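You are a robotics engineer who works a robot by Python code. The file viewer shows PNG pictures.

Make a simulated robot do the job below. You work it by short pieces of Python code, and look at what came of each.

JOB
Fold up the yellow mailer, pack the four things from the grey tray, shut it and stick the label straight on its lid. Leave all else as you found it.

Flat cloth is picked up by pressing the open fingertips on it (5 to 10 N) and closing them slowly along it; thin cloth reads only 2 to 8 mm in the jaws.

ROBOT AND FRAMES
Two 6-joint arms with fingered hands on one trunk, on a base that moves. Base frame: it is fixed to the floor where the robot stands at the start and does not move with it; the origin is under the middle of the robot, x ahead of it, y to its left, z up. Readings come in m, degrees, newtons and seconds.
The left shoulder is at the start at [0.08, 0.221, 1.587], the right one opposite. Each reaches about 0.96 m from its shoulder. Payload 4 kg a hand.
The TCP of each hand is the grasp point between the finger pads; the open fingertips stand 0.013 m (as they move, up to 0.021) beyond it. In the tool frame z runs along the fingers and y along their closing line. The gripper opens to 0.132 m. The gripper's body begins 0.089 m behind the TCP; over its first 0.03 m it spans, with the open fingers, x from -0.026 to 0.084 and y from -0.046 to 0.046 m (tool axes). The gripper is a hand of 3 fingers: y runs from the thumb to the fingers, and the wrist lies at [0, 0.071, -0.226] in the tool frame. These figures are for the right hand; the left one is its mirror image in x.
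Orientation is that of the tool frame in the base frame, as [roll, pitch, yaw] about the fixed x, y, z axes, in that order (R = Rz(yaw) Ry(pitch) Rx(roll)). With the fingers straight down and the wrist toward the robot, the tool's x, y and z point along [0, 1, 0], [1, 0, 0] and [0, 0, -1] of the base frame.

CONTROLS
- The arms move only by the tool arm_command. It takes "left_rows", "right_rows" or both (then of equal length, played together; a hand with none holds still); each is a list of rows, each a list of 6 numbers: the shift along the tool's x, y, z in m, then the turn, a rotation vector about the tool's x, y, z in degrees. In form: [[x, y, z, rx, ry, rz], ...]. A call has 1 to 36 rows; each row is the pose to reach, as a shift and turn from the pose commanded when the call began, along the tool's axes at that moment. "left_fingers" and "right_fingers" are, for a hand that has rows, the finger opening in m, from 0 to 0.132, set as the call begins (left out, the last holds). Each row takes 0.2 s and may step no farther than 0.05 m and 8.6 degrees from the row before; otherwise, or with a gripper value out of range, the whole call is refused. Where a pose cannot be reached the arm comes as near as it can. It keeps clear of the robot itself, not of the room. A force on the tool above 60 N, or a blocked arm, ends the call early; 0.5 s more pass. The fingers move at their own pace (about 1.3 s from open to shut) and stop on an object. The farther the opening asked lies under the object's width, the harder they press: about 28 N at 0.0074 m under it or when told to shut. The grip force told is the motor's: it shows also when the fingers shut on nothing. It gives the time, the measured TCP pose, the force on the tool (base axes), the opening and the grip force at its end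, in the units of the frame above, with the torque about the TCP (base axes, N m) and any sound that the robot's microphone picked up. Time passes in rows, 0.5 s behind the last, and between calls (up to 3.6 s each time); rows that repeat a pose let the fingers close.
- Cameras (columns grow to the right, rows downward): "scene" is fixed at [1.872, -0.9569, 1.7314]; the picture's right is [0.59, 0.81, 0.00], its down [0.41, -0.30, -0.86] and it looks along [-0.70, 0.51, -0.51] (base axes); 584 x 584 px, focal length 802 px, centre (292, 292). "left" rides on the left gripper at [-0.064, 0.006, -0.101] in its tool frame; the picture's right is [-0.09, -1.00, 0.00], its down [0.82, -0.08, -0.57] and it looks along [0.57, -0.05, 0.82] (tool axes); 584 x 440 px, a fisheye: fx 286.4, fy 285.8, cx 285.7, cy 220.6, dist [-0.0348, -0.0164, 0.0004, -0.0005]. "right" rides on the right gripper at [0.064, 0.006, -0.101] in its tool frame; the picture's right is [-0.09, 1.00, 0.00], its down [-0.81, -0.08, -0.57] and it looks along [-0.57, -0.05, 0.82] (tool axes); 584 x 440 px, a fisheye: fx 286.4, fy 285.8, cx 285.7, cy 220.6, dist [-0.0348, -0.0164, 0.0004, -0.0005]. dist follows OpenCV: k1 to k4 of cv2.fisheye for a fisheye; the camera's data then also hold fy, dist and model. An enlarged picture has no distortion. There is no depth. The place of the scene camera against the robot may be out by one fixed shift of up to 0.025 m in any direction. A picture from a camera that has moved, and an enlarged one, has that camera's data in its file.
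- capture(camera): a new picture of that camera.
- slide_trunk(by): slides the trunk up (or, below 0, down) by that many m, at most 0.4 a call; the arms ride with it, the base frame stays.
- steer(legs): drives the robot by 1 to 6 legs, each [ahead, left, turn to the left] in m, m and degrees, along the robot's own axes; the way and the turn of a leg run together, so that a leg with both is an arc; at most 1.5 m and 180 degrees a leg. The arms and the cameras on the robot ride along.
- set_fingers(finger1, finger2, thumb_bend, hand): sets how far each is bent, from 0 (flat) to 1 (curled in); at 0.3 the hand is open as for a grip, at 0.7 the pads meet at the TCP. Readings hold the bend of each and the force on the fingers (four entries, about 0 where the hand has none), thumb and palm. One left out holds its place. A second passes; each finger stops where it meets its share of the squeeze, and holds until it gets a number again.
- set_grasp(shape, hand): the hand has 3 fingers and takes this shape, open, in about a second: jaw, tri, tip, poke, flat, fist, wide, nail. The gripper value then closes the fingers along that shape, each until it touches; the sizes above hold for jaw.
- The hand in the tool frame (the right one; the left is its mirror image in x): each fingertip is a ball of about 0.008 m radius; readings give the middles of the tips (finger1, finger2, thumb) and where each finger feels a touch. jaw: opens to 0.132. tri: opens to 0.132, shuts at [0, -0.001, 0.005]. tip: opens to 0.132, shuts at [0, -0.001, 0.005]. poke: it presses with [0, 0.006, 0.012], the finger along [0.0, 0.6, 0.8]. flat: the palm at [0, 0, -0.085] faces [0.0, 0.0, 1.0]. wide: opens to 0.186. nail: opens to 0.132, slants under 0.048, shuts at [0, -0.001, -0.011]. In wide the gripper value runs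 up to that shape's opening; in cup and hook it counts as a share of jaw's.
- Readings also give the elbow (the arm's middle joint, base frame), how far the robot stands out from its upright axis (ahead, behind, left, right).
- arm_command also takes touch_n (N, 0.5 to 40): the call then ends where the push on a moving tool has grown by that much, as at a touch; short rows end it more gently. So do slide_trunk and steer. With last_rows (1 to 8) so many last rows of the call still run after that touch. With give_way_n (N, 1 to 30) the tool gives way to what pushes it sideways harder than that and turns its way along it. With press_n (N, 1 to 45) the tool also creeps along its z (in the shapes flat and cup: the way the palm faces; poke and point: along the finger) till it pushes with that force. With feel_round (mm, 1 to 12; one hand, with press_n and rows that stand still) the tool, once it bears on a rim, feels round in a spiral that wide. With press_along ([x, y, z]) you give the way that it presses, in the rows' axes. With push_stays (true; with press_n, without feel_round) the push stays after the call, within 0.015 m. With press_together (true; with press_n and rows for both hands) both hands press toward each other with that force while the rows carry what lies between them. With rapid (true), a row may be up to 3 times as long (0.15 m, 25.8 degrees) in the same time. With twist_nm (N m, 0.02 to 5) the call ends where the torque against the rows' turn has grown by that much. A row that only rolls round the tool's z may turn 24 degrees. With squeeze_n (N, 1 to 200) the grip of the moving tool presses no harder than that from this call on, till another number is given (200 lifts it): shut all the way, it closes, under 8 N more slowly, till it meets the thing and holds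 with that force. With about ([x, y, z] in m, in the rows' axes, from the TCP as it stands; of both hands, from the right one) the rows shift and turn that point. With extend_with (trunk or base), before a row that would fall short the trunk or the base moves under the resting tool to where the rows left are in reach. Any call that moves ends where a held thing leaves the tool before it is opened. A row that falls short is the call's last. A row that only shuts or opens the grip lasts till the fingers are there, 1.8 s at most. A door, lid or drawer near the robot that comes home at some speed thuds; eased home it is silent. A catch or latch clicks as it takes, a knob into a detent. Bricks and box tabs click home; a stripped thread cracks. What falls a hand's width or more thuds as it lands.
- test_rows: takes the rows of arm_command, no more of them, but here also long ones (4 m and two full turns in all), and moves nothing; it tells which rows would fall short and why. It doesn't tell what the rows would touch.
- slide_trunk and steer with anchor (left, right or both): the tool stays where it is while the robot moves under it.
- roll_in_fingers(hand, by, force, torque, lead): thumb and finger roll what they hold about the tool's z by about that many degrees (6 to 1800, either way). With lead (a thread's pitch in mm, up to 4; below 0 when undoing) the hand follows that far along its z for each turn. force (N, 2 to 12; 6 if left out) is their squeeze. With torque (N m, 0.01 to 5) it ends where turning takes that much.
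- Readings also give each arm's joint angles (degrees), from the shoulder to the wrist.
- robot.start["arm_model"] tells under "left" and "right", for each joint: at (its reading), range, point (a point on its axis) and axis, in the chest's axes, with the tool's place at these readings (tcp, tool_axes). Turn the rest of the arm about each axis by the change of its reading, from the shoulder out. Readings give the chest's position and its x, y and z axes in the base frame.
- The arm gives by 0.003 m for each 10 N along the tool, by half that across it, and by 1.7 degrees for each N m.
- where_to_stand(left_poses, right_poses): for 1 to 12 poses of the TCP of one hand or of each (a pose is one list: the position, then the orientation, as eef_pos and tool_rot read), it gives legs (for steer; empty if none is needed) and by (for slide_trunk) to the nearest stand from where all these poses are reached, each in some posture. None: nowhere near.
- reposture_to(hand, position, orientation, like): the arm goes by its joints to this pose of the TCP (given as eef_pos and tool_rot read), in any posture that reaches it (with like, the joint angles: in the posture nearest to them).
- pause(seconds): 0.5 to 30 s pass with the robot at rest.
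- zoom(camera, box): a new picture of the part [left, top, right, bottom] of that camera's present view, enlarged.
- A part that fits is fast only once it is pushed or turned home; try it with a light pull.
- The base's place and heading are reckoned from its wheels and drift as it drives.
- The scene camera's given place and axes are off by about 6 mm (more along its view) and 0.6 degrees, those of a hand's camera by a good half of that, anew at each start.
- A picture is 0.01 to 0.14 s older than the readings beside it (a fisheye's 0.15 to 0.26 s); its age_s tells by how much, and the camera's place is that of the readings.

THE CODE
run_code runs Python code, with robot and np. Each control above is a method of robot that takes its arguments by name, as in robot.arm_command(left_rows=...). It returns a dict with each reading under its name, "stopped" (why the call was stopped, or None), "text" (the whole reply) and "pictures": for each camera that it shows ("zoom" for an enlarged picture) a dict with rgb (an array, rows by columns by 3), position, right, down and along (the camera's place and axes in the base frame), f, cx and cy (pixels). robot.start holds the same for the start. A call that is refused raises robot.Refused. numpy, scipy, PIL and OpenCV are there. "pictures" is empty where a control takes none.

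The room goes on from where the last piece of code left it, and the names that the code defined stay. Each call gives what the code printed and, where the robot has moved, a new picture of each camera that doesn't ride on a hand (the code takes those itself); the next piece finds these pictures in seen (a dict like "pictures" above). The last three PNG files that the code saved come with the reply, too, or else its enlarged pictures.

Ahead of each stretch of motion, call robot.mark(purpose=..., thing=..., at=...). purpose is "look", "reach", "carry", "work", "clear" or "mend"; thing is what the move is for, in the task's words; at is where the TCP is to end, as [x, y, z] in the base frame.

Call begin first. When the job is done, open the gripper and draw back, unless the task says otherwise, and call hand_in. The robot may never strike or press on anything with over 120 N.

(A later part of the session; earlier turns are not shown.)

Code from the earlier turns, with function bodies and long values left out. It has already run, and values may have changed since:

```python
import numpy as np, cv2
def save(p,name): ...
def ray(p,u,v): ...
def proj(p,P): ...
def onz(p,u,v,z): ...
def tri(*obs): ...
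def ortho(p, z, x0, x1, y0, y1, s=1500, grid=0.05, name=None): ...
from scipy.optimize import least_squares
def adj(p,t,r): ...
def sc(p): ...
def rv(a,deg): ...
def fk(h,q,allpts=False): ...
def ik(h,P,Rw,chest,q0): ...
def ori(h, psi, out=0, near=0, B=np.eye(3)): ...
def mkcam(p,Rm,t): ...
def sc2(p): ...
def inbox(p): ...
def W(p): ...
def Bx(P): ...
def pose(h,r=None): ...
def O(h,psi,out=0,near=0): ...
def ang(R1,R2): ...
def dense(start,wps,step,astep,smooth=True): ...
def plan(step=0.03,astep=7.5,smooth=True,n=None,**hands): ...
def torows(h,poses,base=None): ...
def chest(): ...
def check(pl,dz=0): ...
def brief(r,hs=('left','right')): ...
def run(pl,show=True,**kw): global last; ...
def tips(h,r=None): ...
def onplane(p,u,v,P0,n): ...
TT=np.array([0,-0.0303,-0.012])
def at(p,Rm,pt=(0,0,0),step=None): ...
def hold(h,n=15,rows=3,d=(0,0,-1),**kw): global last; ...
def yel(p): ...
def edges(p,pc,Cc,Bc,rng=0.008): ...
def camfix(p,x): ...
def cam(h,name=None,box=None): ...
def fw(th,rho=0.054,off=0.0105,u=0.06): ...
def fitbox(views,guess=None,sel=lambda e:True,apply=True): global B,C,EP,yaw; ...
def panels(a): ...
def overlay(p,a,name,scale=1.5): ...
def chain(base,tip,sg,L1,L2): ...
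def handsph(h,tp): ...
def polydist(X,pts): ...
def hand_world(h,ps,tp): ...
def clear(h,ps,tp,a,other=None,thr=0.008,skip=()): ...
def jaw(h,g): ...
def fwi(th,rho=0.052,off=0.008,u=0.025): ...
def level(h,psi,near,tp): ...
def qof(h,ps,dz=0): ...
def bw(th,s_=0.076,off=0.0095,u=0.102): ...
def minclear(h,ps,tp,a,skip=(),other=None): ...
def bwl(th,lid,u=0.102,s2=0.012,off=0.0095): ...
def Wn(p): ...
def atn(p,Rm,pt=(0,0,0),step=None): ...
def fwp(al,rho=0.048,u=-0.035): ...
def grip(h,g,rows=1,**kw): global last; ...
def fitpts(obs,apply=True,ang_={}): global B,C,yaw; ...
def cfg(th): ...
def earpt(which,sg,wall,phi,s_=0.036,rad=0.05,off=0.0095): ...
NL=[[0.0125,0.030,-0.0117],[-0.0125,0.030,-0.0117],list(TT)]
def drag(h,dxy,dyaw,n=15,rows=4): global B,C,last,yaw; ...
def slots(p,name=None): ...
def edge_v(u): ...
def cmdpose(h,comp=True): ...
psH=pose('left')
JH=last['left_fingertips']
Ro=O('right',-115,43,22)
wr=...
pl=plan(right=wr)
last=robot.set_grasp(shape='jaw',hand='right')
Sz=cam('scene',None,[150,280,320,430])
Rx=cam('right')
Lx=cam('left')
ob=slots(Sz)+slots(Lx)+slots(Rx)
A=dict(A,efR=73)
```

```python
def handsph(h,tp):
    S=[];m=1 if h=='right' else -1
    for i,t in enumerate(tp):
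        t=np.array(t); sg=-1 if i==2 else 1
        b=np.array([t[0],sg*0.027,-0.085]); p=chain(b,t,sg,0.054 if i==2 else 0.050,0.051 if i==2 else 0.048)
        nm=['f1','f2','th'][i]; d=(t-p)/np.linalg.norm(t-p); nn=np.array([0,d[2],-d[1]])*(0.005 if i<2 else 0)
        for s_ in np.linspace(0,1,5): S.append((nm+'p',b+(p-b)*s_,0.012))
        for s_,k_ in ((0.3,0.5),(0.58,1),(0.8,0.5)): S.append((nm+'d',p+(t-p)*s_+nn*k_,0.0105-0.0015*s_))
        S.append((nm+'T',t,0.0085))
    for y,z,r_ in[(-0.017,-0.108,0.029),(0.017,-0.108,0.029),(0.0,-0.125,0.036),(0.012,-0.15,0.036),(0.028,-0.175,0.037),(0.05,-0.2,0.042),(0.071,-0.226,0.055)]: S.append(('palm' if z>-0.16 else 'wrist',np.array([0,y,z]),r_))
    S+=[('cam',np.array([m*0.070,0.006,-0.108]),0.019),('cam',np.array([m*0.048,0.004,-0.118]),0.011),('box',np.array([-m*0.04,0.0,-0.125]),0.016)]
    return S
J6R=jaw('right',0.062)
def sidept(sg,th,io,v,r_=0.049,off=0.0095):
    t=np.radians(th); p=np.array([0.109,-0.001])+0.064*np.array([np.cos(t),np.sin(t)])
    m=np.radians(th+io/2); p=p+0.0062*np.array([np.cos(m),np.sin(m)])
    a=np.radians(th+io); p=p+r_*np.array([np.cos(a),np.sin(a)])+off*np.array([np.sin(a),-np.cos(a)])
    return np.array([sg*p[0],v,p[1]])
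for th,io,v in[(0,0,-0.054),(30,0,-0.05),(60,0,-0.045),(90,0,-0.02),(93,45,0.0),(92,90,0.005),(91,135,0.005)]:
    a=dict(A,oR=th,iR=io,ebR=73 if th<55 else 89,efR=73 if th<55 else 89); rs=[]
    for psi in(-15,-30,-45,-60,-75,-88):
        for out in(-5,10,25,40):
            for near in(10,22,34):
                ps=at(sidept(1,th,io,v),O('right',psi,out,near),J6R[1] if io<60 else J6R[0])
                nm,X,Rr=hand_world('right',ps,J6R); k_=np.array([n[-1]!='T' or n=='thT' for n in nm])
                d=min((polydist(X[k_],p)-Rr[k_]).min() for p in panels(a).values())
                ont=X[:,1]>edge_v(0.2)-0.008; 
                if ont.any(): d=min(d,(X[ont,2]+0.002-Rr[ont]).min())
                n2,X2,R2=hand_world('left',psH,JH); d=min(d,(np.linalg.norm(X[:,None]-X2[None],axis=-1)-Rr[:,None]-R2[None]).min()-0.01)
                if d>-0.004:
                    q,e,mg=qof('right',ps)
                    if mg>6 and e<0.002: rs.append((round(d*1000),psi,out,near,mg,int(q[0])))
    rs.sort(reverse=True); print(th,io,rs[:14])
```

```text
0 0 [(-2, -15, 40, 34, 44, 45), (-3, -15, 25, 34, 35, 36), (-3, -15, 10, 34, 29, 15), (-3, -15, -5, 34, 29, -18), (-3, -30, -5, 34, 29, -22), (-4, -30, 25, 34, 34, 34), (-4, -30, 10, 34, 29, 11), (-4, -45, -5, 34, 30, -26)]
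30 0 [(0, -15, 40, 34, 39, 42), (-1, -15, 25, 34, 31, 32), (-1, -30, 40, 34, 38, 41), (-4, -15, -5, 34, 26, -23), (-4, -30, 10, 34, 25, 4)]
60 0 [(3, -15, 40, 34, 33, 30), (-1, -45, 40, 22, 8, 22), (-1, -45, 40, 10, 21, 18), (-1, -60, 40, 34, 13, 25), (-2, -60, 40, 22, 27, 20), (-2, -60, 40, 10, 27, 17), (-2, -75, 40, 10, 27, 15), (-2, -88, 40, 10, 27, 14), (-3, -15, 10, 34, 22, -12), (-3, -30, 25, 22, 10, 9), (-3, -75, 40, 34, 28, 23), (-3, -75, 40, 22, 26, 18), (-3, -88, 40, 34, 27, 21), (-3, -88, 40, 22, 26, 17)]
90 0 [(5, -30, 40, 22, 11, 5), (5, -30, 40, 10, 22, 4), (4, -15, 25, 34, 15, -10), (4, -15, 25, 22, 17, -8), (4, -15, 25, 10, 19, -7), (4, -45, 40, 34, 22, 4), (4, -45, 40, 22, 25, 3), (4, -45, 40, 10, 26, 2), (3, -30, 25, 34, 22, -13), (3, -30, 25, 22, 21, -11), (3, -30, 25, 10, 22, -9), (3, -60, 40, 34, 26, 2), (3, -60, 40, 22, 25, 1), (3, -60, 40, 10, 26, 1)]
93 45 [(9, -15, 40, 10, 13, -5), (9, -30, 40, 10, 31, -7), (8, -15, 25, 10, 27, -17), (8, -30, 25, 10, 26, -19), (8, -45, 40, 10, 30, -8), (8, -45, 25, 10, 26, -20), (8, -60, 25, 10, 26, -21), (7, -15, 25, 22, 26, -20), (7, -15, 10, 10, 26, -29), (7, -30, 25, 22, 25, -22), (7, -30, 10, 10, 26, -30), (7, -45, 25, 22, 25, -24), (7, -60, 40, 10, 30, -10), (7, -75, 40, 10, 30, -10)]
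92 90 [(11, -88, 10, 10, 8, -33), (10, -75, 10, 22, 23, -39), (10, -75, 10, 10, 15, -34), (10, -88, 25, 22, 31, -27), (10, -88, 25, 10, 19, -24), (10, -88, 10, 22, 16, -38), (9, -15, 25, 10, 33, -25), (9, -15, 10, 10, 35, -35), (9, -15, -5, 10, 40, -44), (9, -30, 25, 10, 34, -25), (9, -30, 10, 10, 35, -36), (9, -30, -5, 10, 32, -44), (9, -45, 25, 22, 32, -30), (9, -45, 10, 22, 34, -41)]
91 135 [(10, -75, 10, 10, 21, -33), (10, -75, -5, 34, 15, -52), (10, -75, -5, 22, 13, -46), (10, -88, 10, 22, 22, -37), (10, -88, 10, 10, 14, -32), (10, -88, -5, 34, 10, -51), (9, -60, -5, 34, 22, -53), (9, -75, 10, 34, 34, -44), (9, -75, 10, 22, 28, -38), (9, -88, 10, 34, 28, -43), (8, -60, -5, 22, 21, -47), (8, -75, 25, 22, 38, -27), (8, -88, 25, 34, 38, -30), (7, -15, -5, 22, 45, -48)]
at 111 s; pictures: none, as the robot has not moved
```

```python
def clear(h,ps,tp,a,other=None,thr=0.008,skip=()):
    nm,X,Rr=hand_world(h,ps,tp); out={}
    def put(k,d):
        if d<thr and k[0] not in skip: out[k]=min(out.get(k,9),d)
    for n,pts in panels(a).items():
        for i,d in enumerate(polydist(X,pts)-Rr): put((nm[i],n),d)
    for i in range(len(X)):
        dv=max(edge_v(X[i,0])-X[i,1],0); dw=X[i,2]+0.002
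        put((nm[i],'table'),(np.hypot(dv,max(dw,0)) if (dv>0 or dw>0) else dw)-Rr[i])
    if other:
        n2,X2,R2=hand_world(*other); D=np.linalg.norm(X[:,None]-X2[None],axis=-1)-Rr[:,None]-R2[None]
        i,j=np.unravel_index(D.argmin(),D.shape)
        if D.min()<0.03: out[(nm[i],'OTHER '+n2[j])]=D.min()
    return ' '.join('%s/%s:%d'%(k[0],k[1],round(v*1000)) for k,v in sorted(out.items(),key=lambda kv:kv[1])[:7])
def cfgS(th,io,k='R'): 
    e=73 if th<55 else 89; return dict(A,**{'o'+k:th,'i'+k:io,'eb'+k:e,'ef'+k:e})
F2=np.array(J6R[1]); FM=(np.array(J6R[0])+J6R[1])/2
ST=[(0,0,-0.054,(-18,24,36),F2),(12,0,-0.051,(-18,28,36),F2),(30,0,-0.048,(-18,32,35),F2),(48,0,-0.046,(-18,36,34),F2),(66,0,-0.04,(-20,38,30),F2),(82,0,-0.025,(-26,36,24),F2),(94,5,-0.005,(-32,32,19),F2),(95,30,0.008,(-42,27,15),F2),(94,60,0.012,(-56,18,15),F2),(92,90,0.004,(-72,8,16),FM),(91,115,0.003,(-77,4,18),FM),(90,135,0.003,(-80,2,20),FM)]
WS=[]
for th,io,v,o,pt in ST:
    p=sidept(1,th,io,v,0.048); ps=at(p,O('right',*o),pt,0.02); WS.append(ps)
    print(th,io,np.round(p,3),qof('right',ps),'th',np.round(Bx(ps[0]+ps[1]@J6R[2]),3),clear('right',ps,J6R,cfgS(th,io),('left',psH,JH)))
R0_=WS[0][1]
wr=[at([0.227,-0.088,0.04],R0_,F2),at([0.227,-0.078,-0.016],R0_,F2,0.02)]
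pl=plan(right=wr); check(pl)
for a in pl['right']: print(clear('right',a,J6R,A))
```

```text
0 0 [ 0.227 -0.054 -0.01 ] (array([ 36., -32.,   0.,  99., -89.,  43., -76.]), np.float64(0.0), 34) th [0.26  0.012 0.02 ] f2d/iR:-3 f2T/iR:2 f1T/table:2 f2T/table:3
12 0 [ 0.227 -0.051  0.014] (array([ 38., -31.,   0., 102., -94.,  48., -68.]), np.float64(0.0), 35) th [0.259 0.016 0.043] f2d/iR:-2 f1T/table:-1 f2T/iR:2 f1d/table:8
30 0 [ 0.216 -0.048  0.05 ] (array([ 37., -32.,   0., 108., -99.,  51., -57.]), np.float64(0.0), 34) th [0.247 0.021 0.076] f2d/iR:-2 f2T/iR:2
48 0 [ 0.195 -0.046  0.08 ] (array([  33.,  -32.,    0.,  113., -103.,   50.,  -48.]), np.float64(0.0), 34) th [0.225 0.025 0.104] f2d/iR:1 f2T/iR:2
66 0 [ 0.166 -0.04   0.103] (array([  22.,  -33.,    0.,  118.,   66.,  -44., -210.]), np.float64(0.0), -38) th [0.197 0.032 0.118] f2T/iR:2 f2d/iR:3
82 0 [ 0.135 -0.025  0.115] (array([   7.,  -31.,    0.,  122.,   35.,  -37., -171.]), np.float64(0.0), 1) th [0.172 0.046 0.118] f2T/iR:2 f2d/iR:4
94 5 [ 0.106 -0.005  0.118] (array([  -6.,  -26.,    0.,  123.,    4.,  -44., -136.]), np.float64(0.0), 24) th [0.15  0.061 0.112] f2T/iR:2 f2d/iR:5
95 30 [0.082 0.008 0.113] (array([ -17.,  -21.,    0.,  121.,  -15.,  -60., -112.]), np.float64(0.0), 26) th [0.137 0.064 0.1  ] f2T/iR:2 f2d/iR:7
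94 60 [0.062 0.012 0.098] (array([-29., -17.,   0., 118., -31., -77., -90.]), np.float64(0.0), 29) th [0.131 0.051 0.086] f1T/iR:-1 f2T/iR:2 f1d/iR:6
92 90 [0.054 0.004 0.075] (array([-39., -12.,   0., 112., -41., -96., -71.]), np.float64(0.0), 19) th [0.128 0.03  0.073] f1T/iR:-2 f2T/iR:6 f1d/iR:6
91 115 [0.055 0.003 0.054] (array([-42., -11.,   0., 107., -44., -99., -63.]), np.float64(0.0), 16) th [0.132 0.021 0.055] f1T/iR:-2 f1d/iR:6 f2T/iR:7
90 135 [0.063 0.003 0.038] (array([-42., -11.,   0., 105., -45., -99., -57.]), np.float64(0.0), 16) th [0.14  0.016 0.041] f1T/iR:-2 f1d/iR:6 f2T/iR:7
right rows 9 err 0.0 min margin (-87, array([  43.,  -34.,    0.,   99.,   90.,  -49., -259.])) end [  43.  -34.    0.   99.   90.  -49. -259.]
right hand would fall short: row 2, 3, 4, 5, 6, 7, 8, 9 (row 2: the arm would meet the robot's body; short by 0.011 m and 5.0 degrees; the last pose is in reach with the trunk moved by 0.1 m; with extend_with the robot looks for a place from which the rows are in reach)
right fingertips at the last pose, as now bent (base frame): [[0.942, -0.446, 0.761], [0.921, -0.446, 0.772], [0.973, -0.325, 0.834]]
at 111 s; pictures: scene
```

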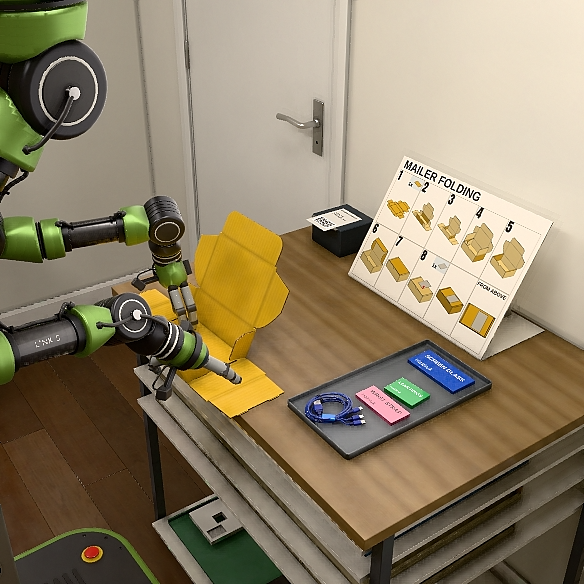

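```python
def tst(h,ps_list):
    t=robot.test_rows(**{h+'_rows':torows(h,ps_list)})['text'].split('\n')[0]; return t[:230]
for o in[(-45,5,34),(-40,0,34),(-35,-5,34),(-45,5,28),(-50,12,30),(-40,5,25),(-30,-10,30)]:
    ps=at([0.227,-0.078,-0.016],O('right',*o),F2); ps2=at(sidept(1,0,0,-0.054,0.048),O('right',*o),F2)
    pl=plan(right=[at([0.227,-0.085,0.04],O('right',*o),F2),ps,ps2,at(sidept(1,30,0,-0.048,0.048),O('right',*o),F2),at(sidept(1,60,0,-0.044,0.048),O('right',*o),F2)])
    q=last['right_joint angles']; cp,cR=chest(); qs=[]
    for a in pl['right']: q,e,mg=ik('right',a[0],a[1],(cp,cR),q); qs.append(q)
    qs=np.array(qs); print(o,np.round(qs.min(0)),np.round(qs.max(0)),'|',clear('right',ps2,J6R,A),'|',tst('right',pl['right']))
```

```text
(-45, 5, 34) [-29. -49.   0. 105. -83. -54. -97.] [  2. -38.   0. 128. -30. -24. -55.] | f2d/iR:-4 f2T/iR:2 f2T/table:3 thT/table:6 | every row is in reach
(-40, 0, 34) [-35. -49.   0. 105. -85. -61. -91.] [ -5. -38.   0. 128. -34. -31. -55.] | f2d/iR:-4 f2T/iR:2 f2T/table:3 | every row is in reach
(-35, -5, 34) [-41. -49.   0. 104. -85. -67. -87.] [ -9. -37.   0. 129. -37. -36. -58.] | f2d/iR:-3 f2T/iR:2 f2T/table:3 | every row is in reach
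(-45, 5, 28) [ -25.  -48.    0.  108.  -65.  -56. -104.] [  2. -36.   0. 128. -27. -29. -76.] | f2d/iR:-5 thT/table:1 f2T/iR:2 f2T/table:3 | every row is in reach
(-50, 12, 30) [ -16.  -47.    0.  107.  -45.  -46. -126.] [ 13. -36.   0. 127. -10. -15. -87.] | thT/table:-8 f2d/iR:-5 thd/table:0 f2T/iR:2 f2T/table:3 | right hand would fall short: row 2, 3 (row 2: the arm would meet the robot's body; short by 0.015 m and 2.0 degrees; another posture of the arm reaches the last pose; with extend_with the robot looks for a place from which the row
(-40, 5, 25) [ -23.  -47.    0.  109.  -58.  -54. -112.] [  3. -35.   0. 129. -24. -27. -88.] | f2d/iR:-5 thT/table:1 f2T/iR:2 f2T/table:3 | every row is in reach
(-30, -10, 30) [-42. -48.   0. 105. -80. -71. -90.] [-11. -33.   0. 129. -37. -38. -69.] | f2d/iR:-4 f2T/iR:2 f2T/table:3 f1d/iR:6 f1T/iR:7 | every row is in reach
at 111 s; pictures: scene
```

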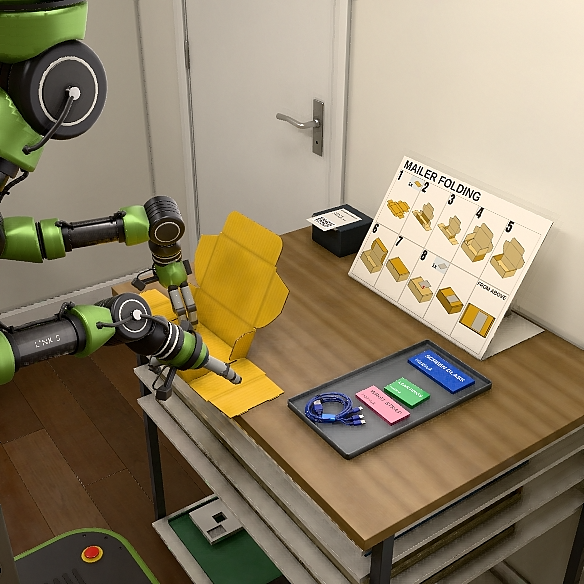

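```python
R0_=O('right',-35,-2,35)
wr=[at([0.215,-0.092,0.05],O('right',-42,5,34),F2),at([0.225,-0.079,-0.016],R0_,F2,0.016)]
pl=plan(right=wr,astep=5); check(pl)
robot.mark(purpose='reach',thing='right side wall of the yellow mailer',at=list(wr[-1][0]))
run(pl,right_fingers=0.062); print(tips('right'),last['right_fingertips'])
Rx=cam('right'); overlay(Rx,A,'a.png'); Sz=cam('scene',None,[185,350,285,450]); overlay(Sz,A,'b.png')
```

```text
right rows 10 err 0.0 min margin (17, array([ -7., -49.,   0., 128., -39., -32., -87.])) end [-25. -40.   0. 104. -89. -45. -53.]
every row is in reach
right fingertips at the last pose, as now bent (base frame): [[0.93, -0.452, 0.765], [0.91, -0.441, 0.771], [1.003, -0.353, 0.84]]
right tcp [ 0.258  -0.0626  0.0042] F [-0.8011  0.3979 -0.3   ] w 0.0613 ff [0.0, 0.0, 0.1, 0.0, 0.0, 0.0]
t 113.6 stopped None ["right joints allow a turn about the tool's z of: [170.0, -20.0]"]
[[ 0.246  -0.0909 -0.0228]
 [ 0.2255 -0.0791 -0.0156]
 [ 0.2813 -0.0332  0.0208]] [[0.0121, 0.0387, 0.0055], [-0.0126, 0.0391, 0.0056], [-0.0003, -0.0408, 0.0041]]
at 114 s; pictures: scene, a.png, b.png
```

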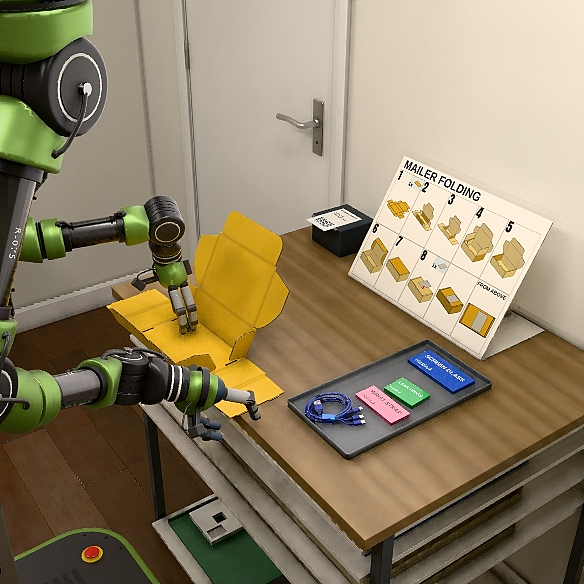

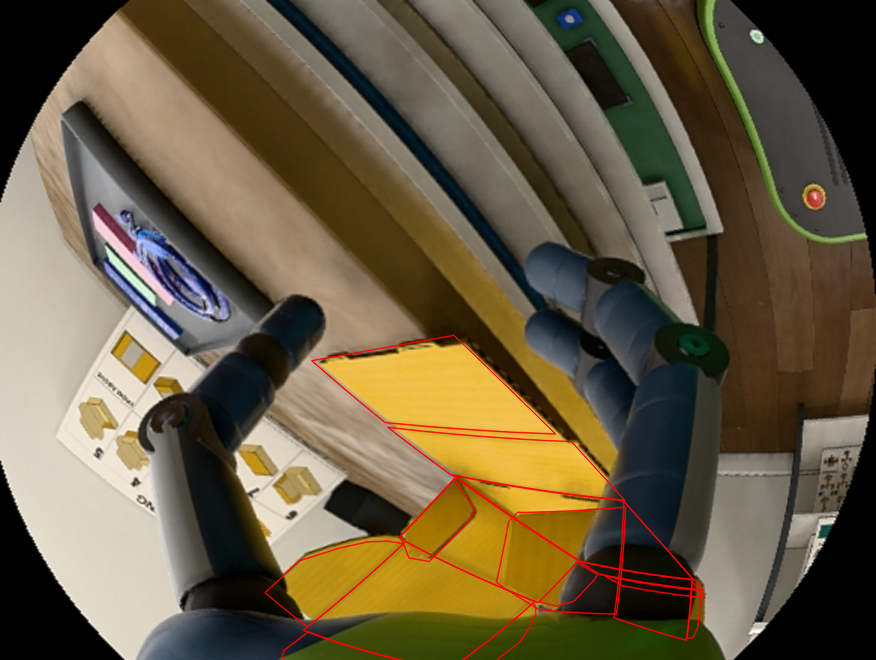

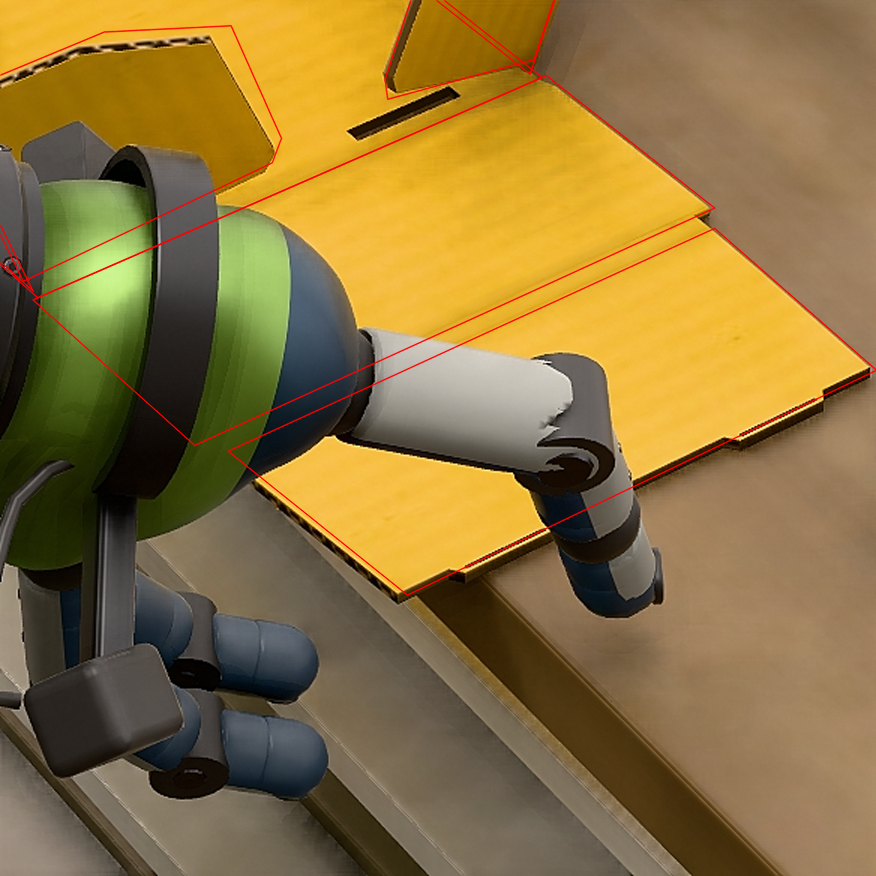

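```python
F2=np.array(last['right_fingertips'][1]); J6R=last['right_fingertips']; FM=(np.array(J6R[0])+J6R[1])/2
ST=[(2,0,-0.054,(-35,-2,35)),(14,0,-0.050,(-35,2,35)),(30,0,-0.045,(-35,8,32)),(46,0,-0.043,(-35,15,29)),(62,0,-0.04,(-35,21,26)),(78,0,-0.032,(-36,27,22)),(92,0,-0.018,(-38,30,18))]
wr=[at([0.224,-0.055,-0.015],R0_,F2,0.012)]
for th,io,v,o in ST:
    ps=at(sidept(1,th,io,v,0.046),O('right',*o),F2,0.018); wr.append(ps); print(th,clear('right',ps,J6R,cfgS(th,io),('left',psH,JH)))
pl=plan(right=wr); check(pl)
robot.mark(purpose='work',thing='right side wall of the yellow mailer',at=list(wr[-1][0]))
run(pl); print(tips('right')); brief(last,['left'])
Sz=cam('scene',None,[150,260,320,430]); Rx=cam('right'); Lx=cam('left'); a=cfgS(92,0)
overlay(Sz,a,'a.png');overlay(Lx,a,'b.png');overlay(Rx,a,'c.png')
```

```text
2 f2d/iR:-4 f2T/iR:2 f2T/table:3
14 f2d/iR:-4 f2T/iR:2
30 f2d/iR:-8 f2T/iR:2
46 f2d/iR:-9 f2T/iR:2
62 f2d/iR:-4 f2T/iR:2
78 f2d/iR:1 f2T/iR:2
92 f2T/iR:2 f2d/iR:3
right rows 13 err 0.0 min margin (21, array([  -2.,  -33.,    0.,  126.,   -0.,  -39., -136.])) end [  -7.  -28.    0.  125.   -3.  -48. -128.]
every row is in reach
right fingertips at the last pose, as now bent (base frame): [[0.834, -0.369, 0.905], [0.818, -0.359, 0.918], [0.869, -0.298, 0.908]]
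right tcp [0.1476 0.0066 0.1105] F [ 0.8019 -0.6979  0.    ] w 0.061 ff [0.0, 0.8, 0.0, 0.1, 0.1, 0.0]
t 116.8 stopped None ["right joints allow a turn about the tool's z of: [90.0, -20.0]"]
[[ 0.1323 -0.0302  0.101 ]
 [ 0.1162 -0.0192  0.115 ]
 [ 0.1673  0.0422  0.1053]]
left tcp [-0.0488  0.0293  0.0092] F [ 3.0029 -1.092  29.7   ] w 0.0001 ff [37.3, 0.0, 0.0, 0.1, 0.0, 0.0]
t 116.8 stopped None ["right joints allow a turn about the tool's z of: [90.0, -20.0]"]
at 117 s; pictures: scene, a.png, b.png, c.png
```

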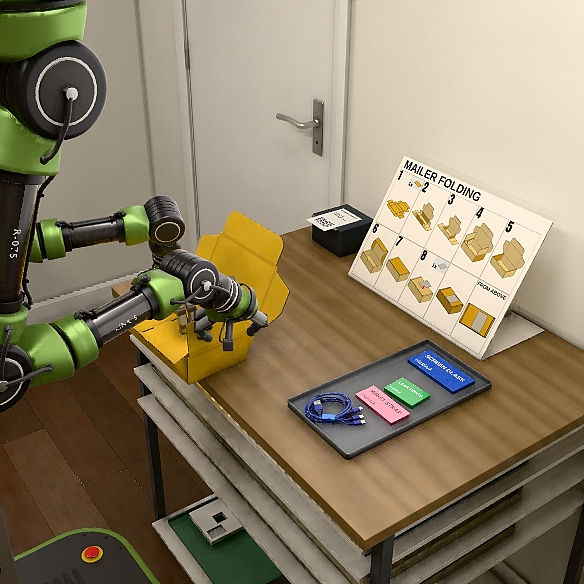

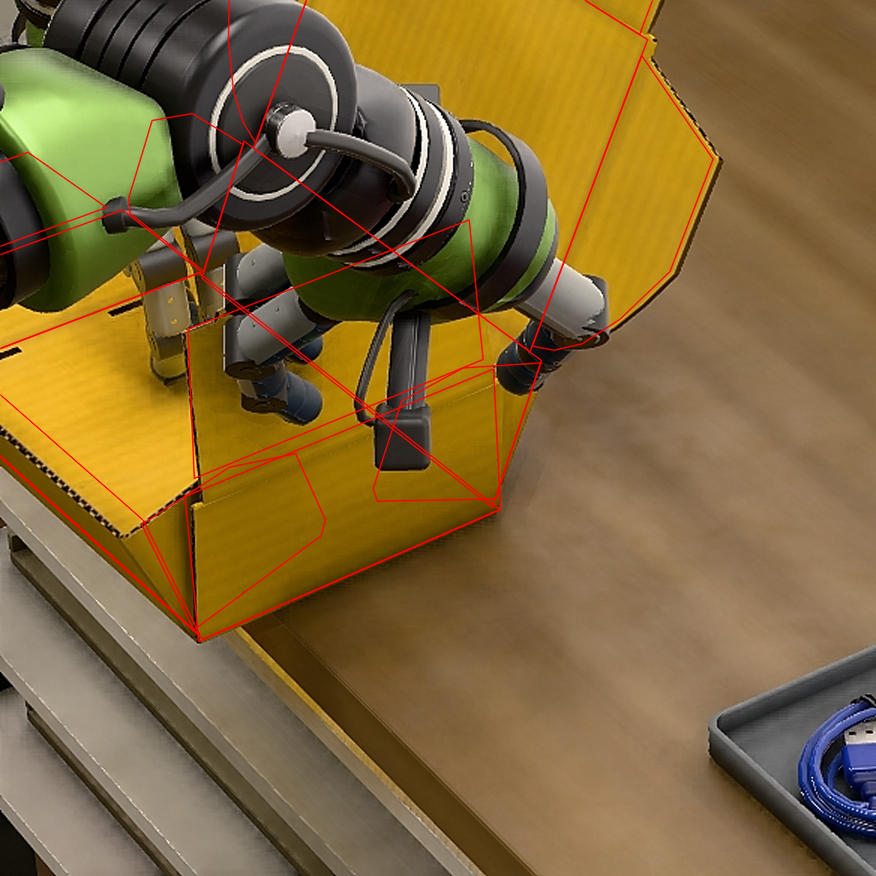

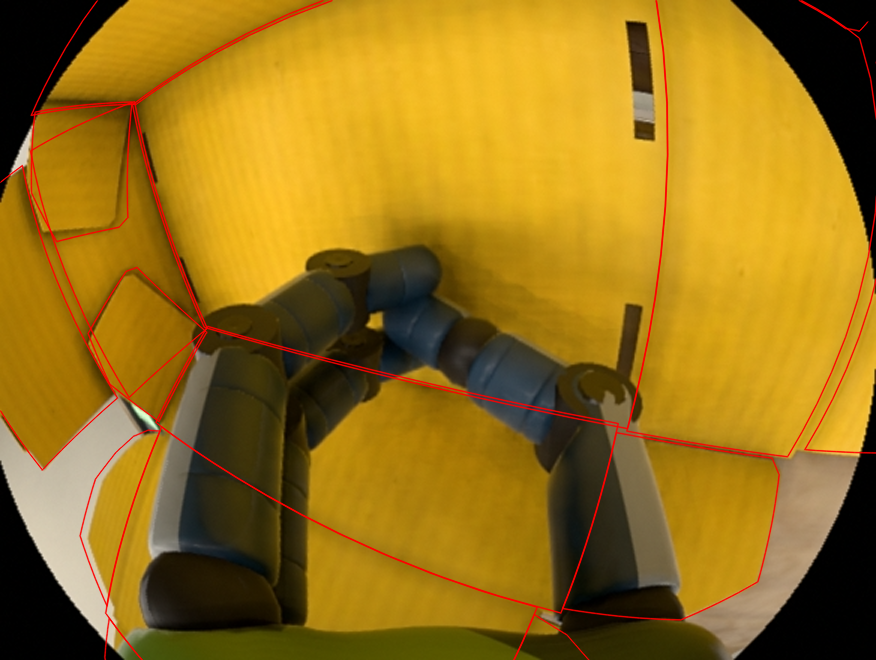

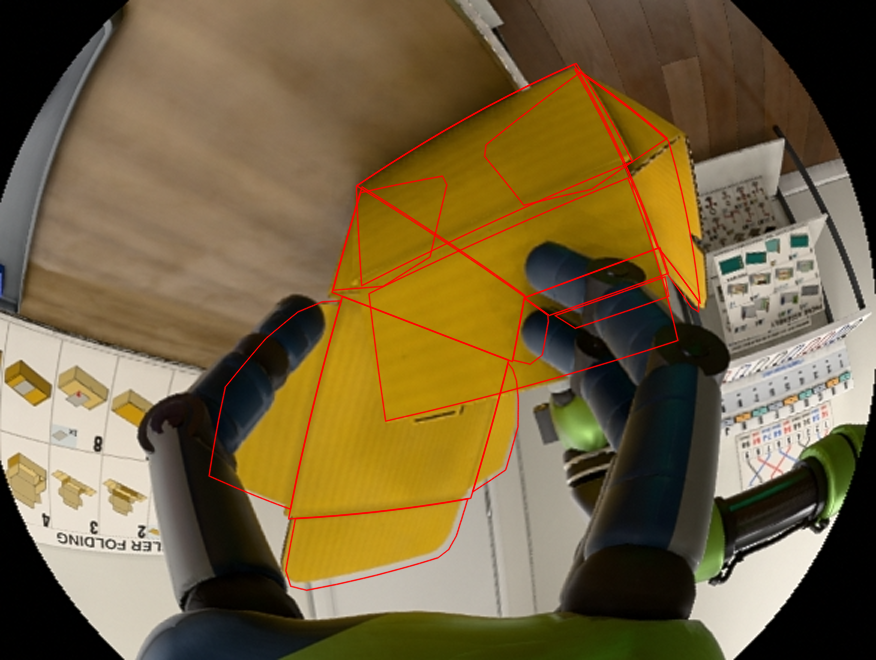

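```python
ST=[(96,12,-0.002,(-40,28,17),F2),(96,35,0.008,(-46,24,15),F2),(95,62,0.013,(-57,17,15),F2),(93,90,0.005,(-72,8,16),FM)]
wr=[]
for th,io,v,o,pt in ST:
    ps=at(sidept(1,th,io,v,0.047,0.0095 if pt is F2 else 0.012),O('right',*o),pt,0.012); wr.append(ps); print(th,clear('right',ps,J6R,cfgS(th,io),('left',psH,JH)))
pl=plan(right=wr,astep=6); check(pl)
robot.mark(purpose='work',thing='right inner wall of the yellow mailer',at=list(wr[-1][0]))
run(pl); print(tips('right')); brief(last,['left'])
Sz=cam('scene',None,[150,260,320,430]); Rx=cam('right'); Lx=cam('left'); a=cfgS(93,90)
overlay(Sz,a,'a.png');overlay(Lx,a,'b.png');overlay(Rx,a,'c.png')
```

```text
96 f2T/iR:2 f2d/iR:5
96 f2T/iR:2 f1T/iR:7 f2d/iR:7
95 f1T/iR:-1 f2T/iR:2 f1d/iR:5
93 f1T/iR:1
right rows 9 err 0.0 min margin (19, array([-39., -11.,   0., 112., -41., -96., -71.])) end [-39. -11.   0. 112. -41. -96. -71.]
every row is in reach
right fingertips at the last pose, as now bent (base frame): [[0.76, -0.345, 0.877], [0.752, -0.324, 0.884], [0.83, -0.309, 0.878]]
right tcp [0.0909 0.0187 0.0825] F [3.597  1.1096 5.    ] w 0.0604 ff [5.1, 0.0, 0.0, 0.0, 0.0, 0.1]
t 119.2 stopped None ["right joints allow a turn about the tool's z of: [30.0, -90.0]"]
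[[ 0.0596 -0.003   0.0754]
 [ 0.0492  0.0184  0.0828]
 [ 0.1286  0.0338  0.077 ]]
left tcp [-0.0489  0.0293  0.0092] F [ 1.8027 -0.9952 30.1   ] w 0.0001 ff [37.4, 0.0, 0.1, 0.0, 0.0, 0.0]
t 119.2 stopped None ["right joints allow a turn about the tool's z of: [30.0, -90.0]"]
at 119 s; pictures: scene, a.png, b.png, c.png
```

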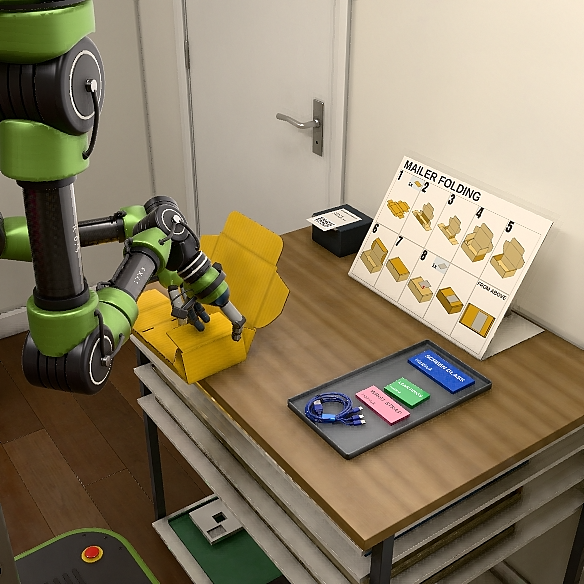

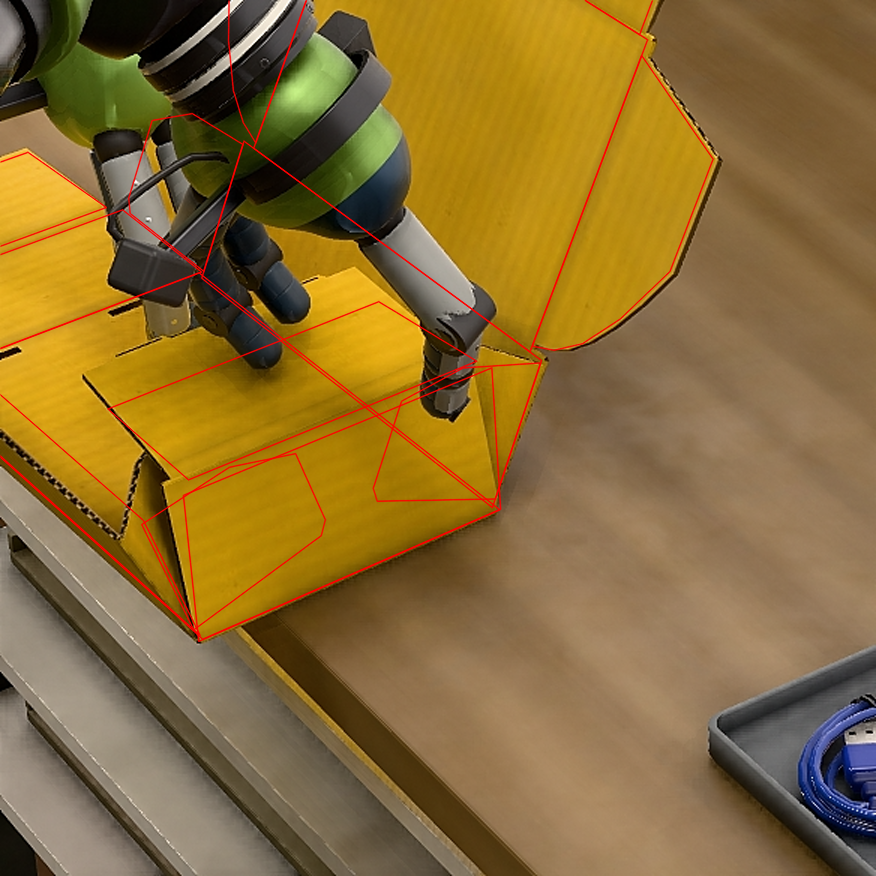

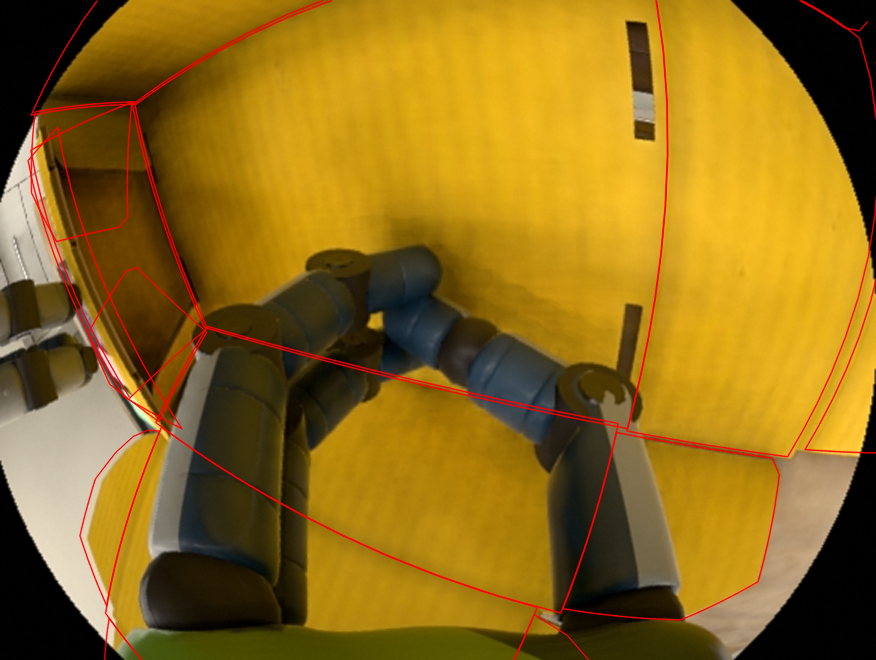

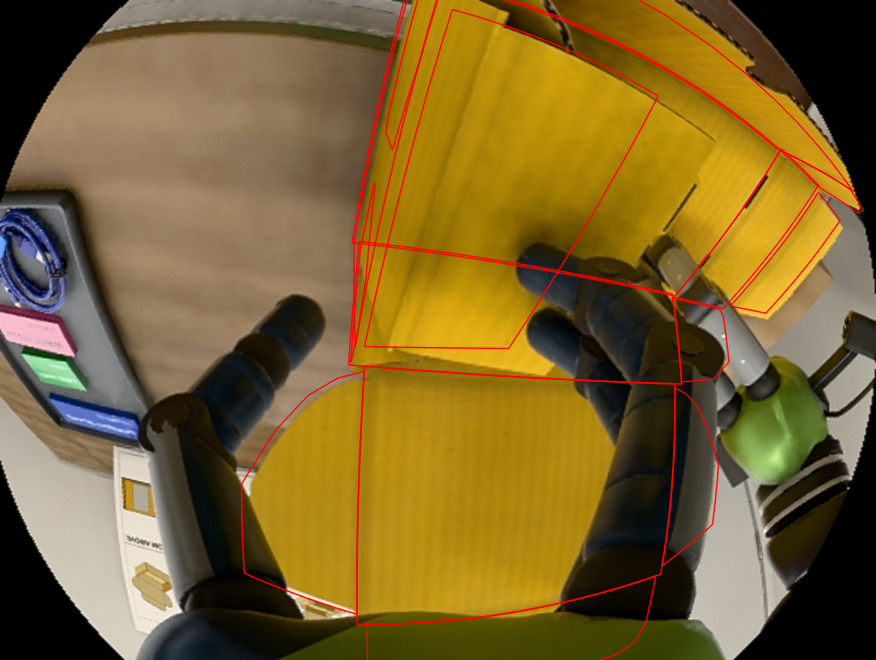

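```python
def fitang(obs,a0,keys):
    def res(x):
        a=dict(a0,**dict(zip(keys,x))); P_=panels(a)
        return np.concatenate([proj(p,W(P_[n][i]))-np.array([u,v]) for p,u,v,n,i in obs])
    s=least_squares(res,[a0[k] for k in keys]); print(dict(zip(keys,np.round(s.x,1))),np.round(s.fun,1)); return dict(a0,**dict(zip(keys,s.x)))
k=1/1.5
a=fitang([(Sz,165*k,482*k,'oR',1),(Sz,84*k,376*k,'iR',1),(Sz,358*k,268*k,'iR',2),(Sz,121*k,539*k,'f',2),(Sz,143*k,457*k,'efR',4)],cfgS(100,80),['oR','iR','f','efR'])
overlay(Rx,dict(a,ebR=a['efR']),'a.png'); cam('left','b.png',[0,40,180,300]);
```

```text
{'oR': np.float64(105.6), 'iR': np.float64(68.0), 'f': np.float64(62.8), 'efR': np.float64(131.7)} [-1.4  0.6  1.7 -0.8 -0.4  0.8 -0.1 -0.9  0.3  2. ]
at 119 s; pictures: a.png, b.png
```

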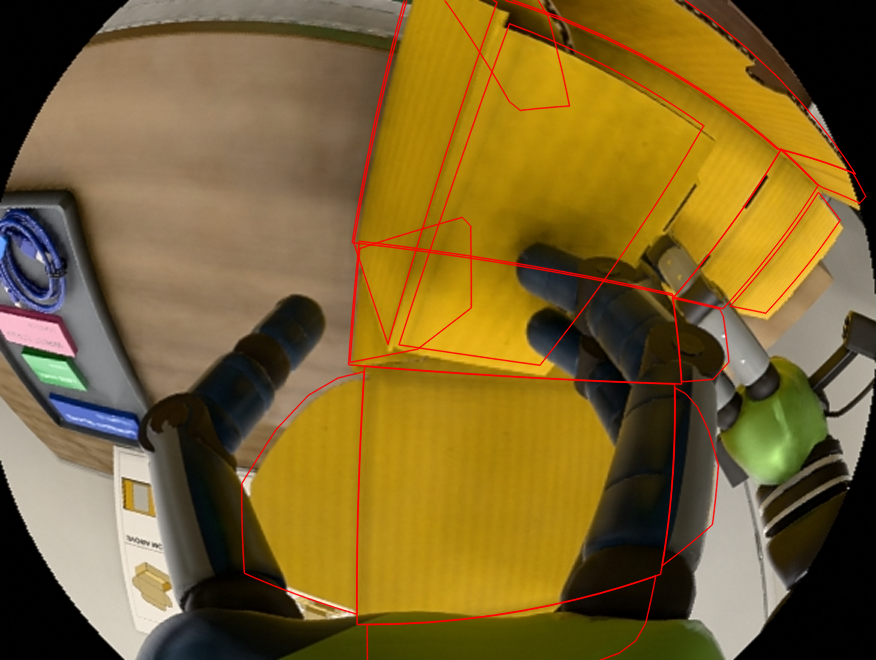

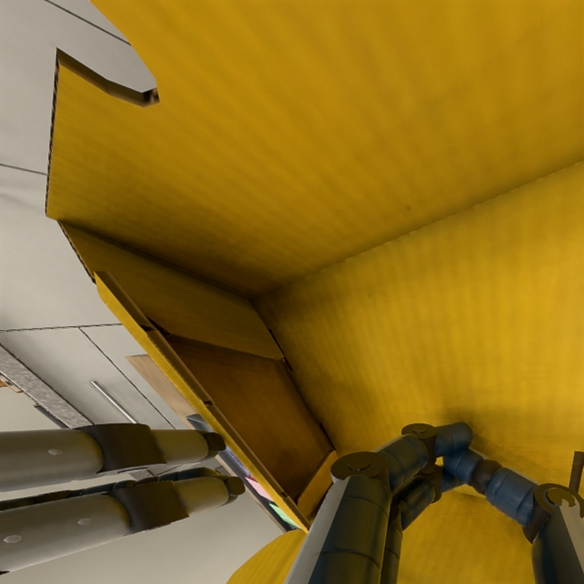

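```python
A=dict(A,f=63)
F1=np.array(J6R[0]); Rr_=O('right',-76,6,17)
wr=[at([0.080,-0.003,0.080],Rr_,F1,0.005)]
run(plan(right=wr)); print(tips('right'))
Sz=cam('scene','a.png',[160,300,270,410]); Rx=cam('right','c.png'); cam('left','b.png',[0,40,180,300]);
```

```text
right tcp [0.1154 0.0168 0.0904] F [ 0.0027 -1.      3.5   ] w 0.061 ff [3.3, 0.0, 0.1, 0.0, 0.1, 0.0]
t 121.0 stopped None ["right joints allow a turn about the tool's z of: [30.0, -90.0]"]
[[ 0.0821 -0.0023  0.082 ]
 [ 0.0738  0.0194  0.0902]
 [ 0.1542  0.0291  0.0853]]
at 121 s; pictures: scene, a.png, c.png, b.png
```

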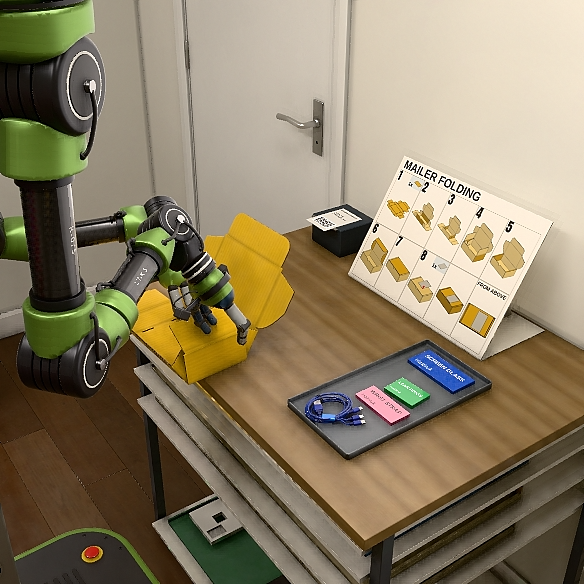

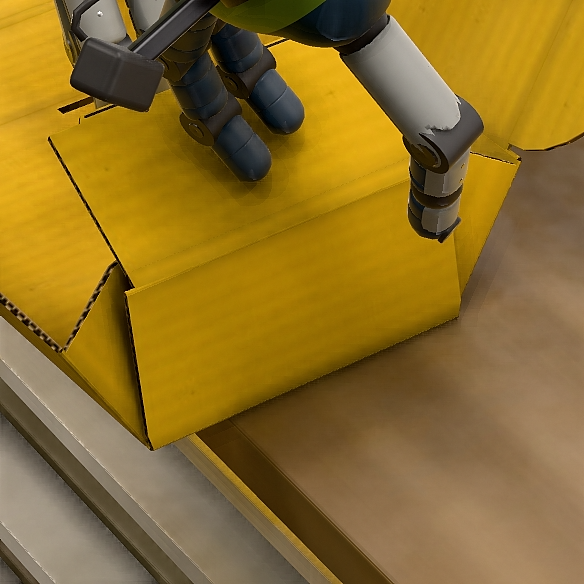

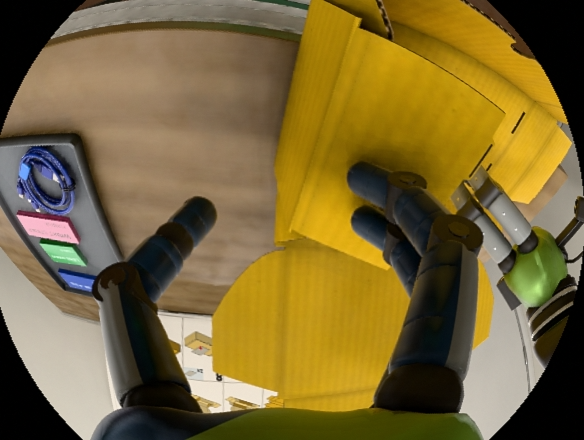

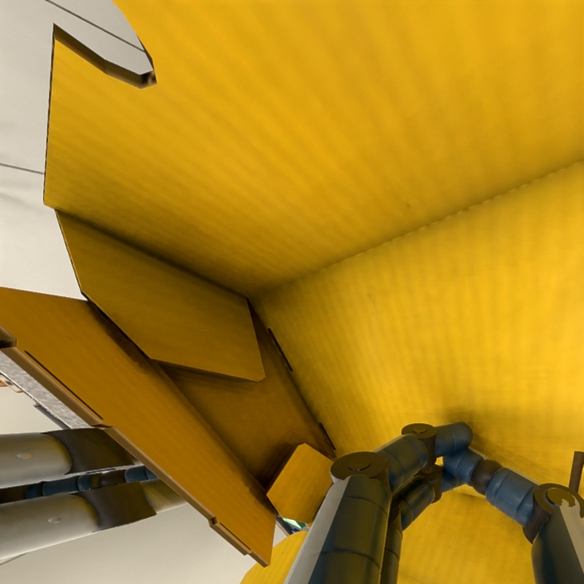

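```python
LZ=cam('left',None,[0,40,180,300]); SB=cam('scene',None,[200,200,310,350])
obs=[(Sz,127,291,'oR',1),(Sz,49,137,'iR',1),(Sz,62,351,'f',2),(Sz,114,262,'efR',4),(Sz,520,160,'b',2),(Sz,467,152,'ebR',4),
(LZ,150,358,'efR',3),(LZ,266,494,'ebR',3),(LZ,48,205,'f',2),(LZ,270,566,'iR',2)]
a=fitang(obs,dict(A,oR=98,iR=60,efR=115,ebR=115),['oR','iR','f','efR','b','ebR'])
overlay(Sz,a,'a.png');overlay(LZ,a,'b.png');overlay(SB,a,'c.png')
P_=panels(a); print(P_['efR'],P_['ebR'],P_['iR'])
```

```text
{'oR': np.float64(99.4), 'iR': np.float64(54.9), 'f': np.float64(60.4), 'efR': np.float64(115.9), 'b': np.float64(52.3), 'ebR': np.float64(98.9)} [ -2.4  -0.8   1.4   0.5   3.7  -4.   -0.8   1.4  14.8   3.5 -12.9 -11.8  -0.1   0.8 -19.6   4.   -8.7  -3.2  -0.9  -1.6]
[[ 0.1046 -0.0693  0.0016]
 [ 0.0786 -0.0227  0.028 ]
 [ 0.0768 -0.0223  0.0345]
 [ 0.0768 -0.0403  0.0663]
 [ 0.0878 -0.0668  0.0674]
 [ 0.1046 -0.0981  0.0524]] [[0.1045 0.0694 0.0014]
 [0.0953 0.0229 0.0374]
 [0.0947 0.0231 0.0442]
 [0.0947 0.0455 0.073 ]
 [0.0986 0.0736 0.069 ]
 [0.1045 0.1052 0.0477]] [[ 0.0945 -0.064   0.066 ]
 [ 0.0386 -0.061   0.0929]
 [ 0.0386  0.061   0.0929]
 [ 0.0945  0.064   0.066 ]]
at 121 s; pictures: a.png, b.png, c.png
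```

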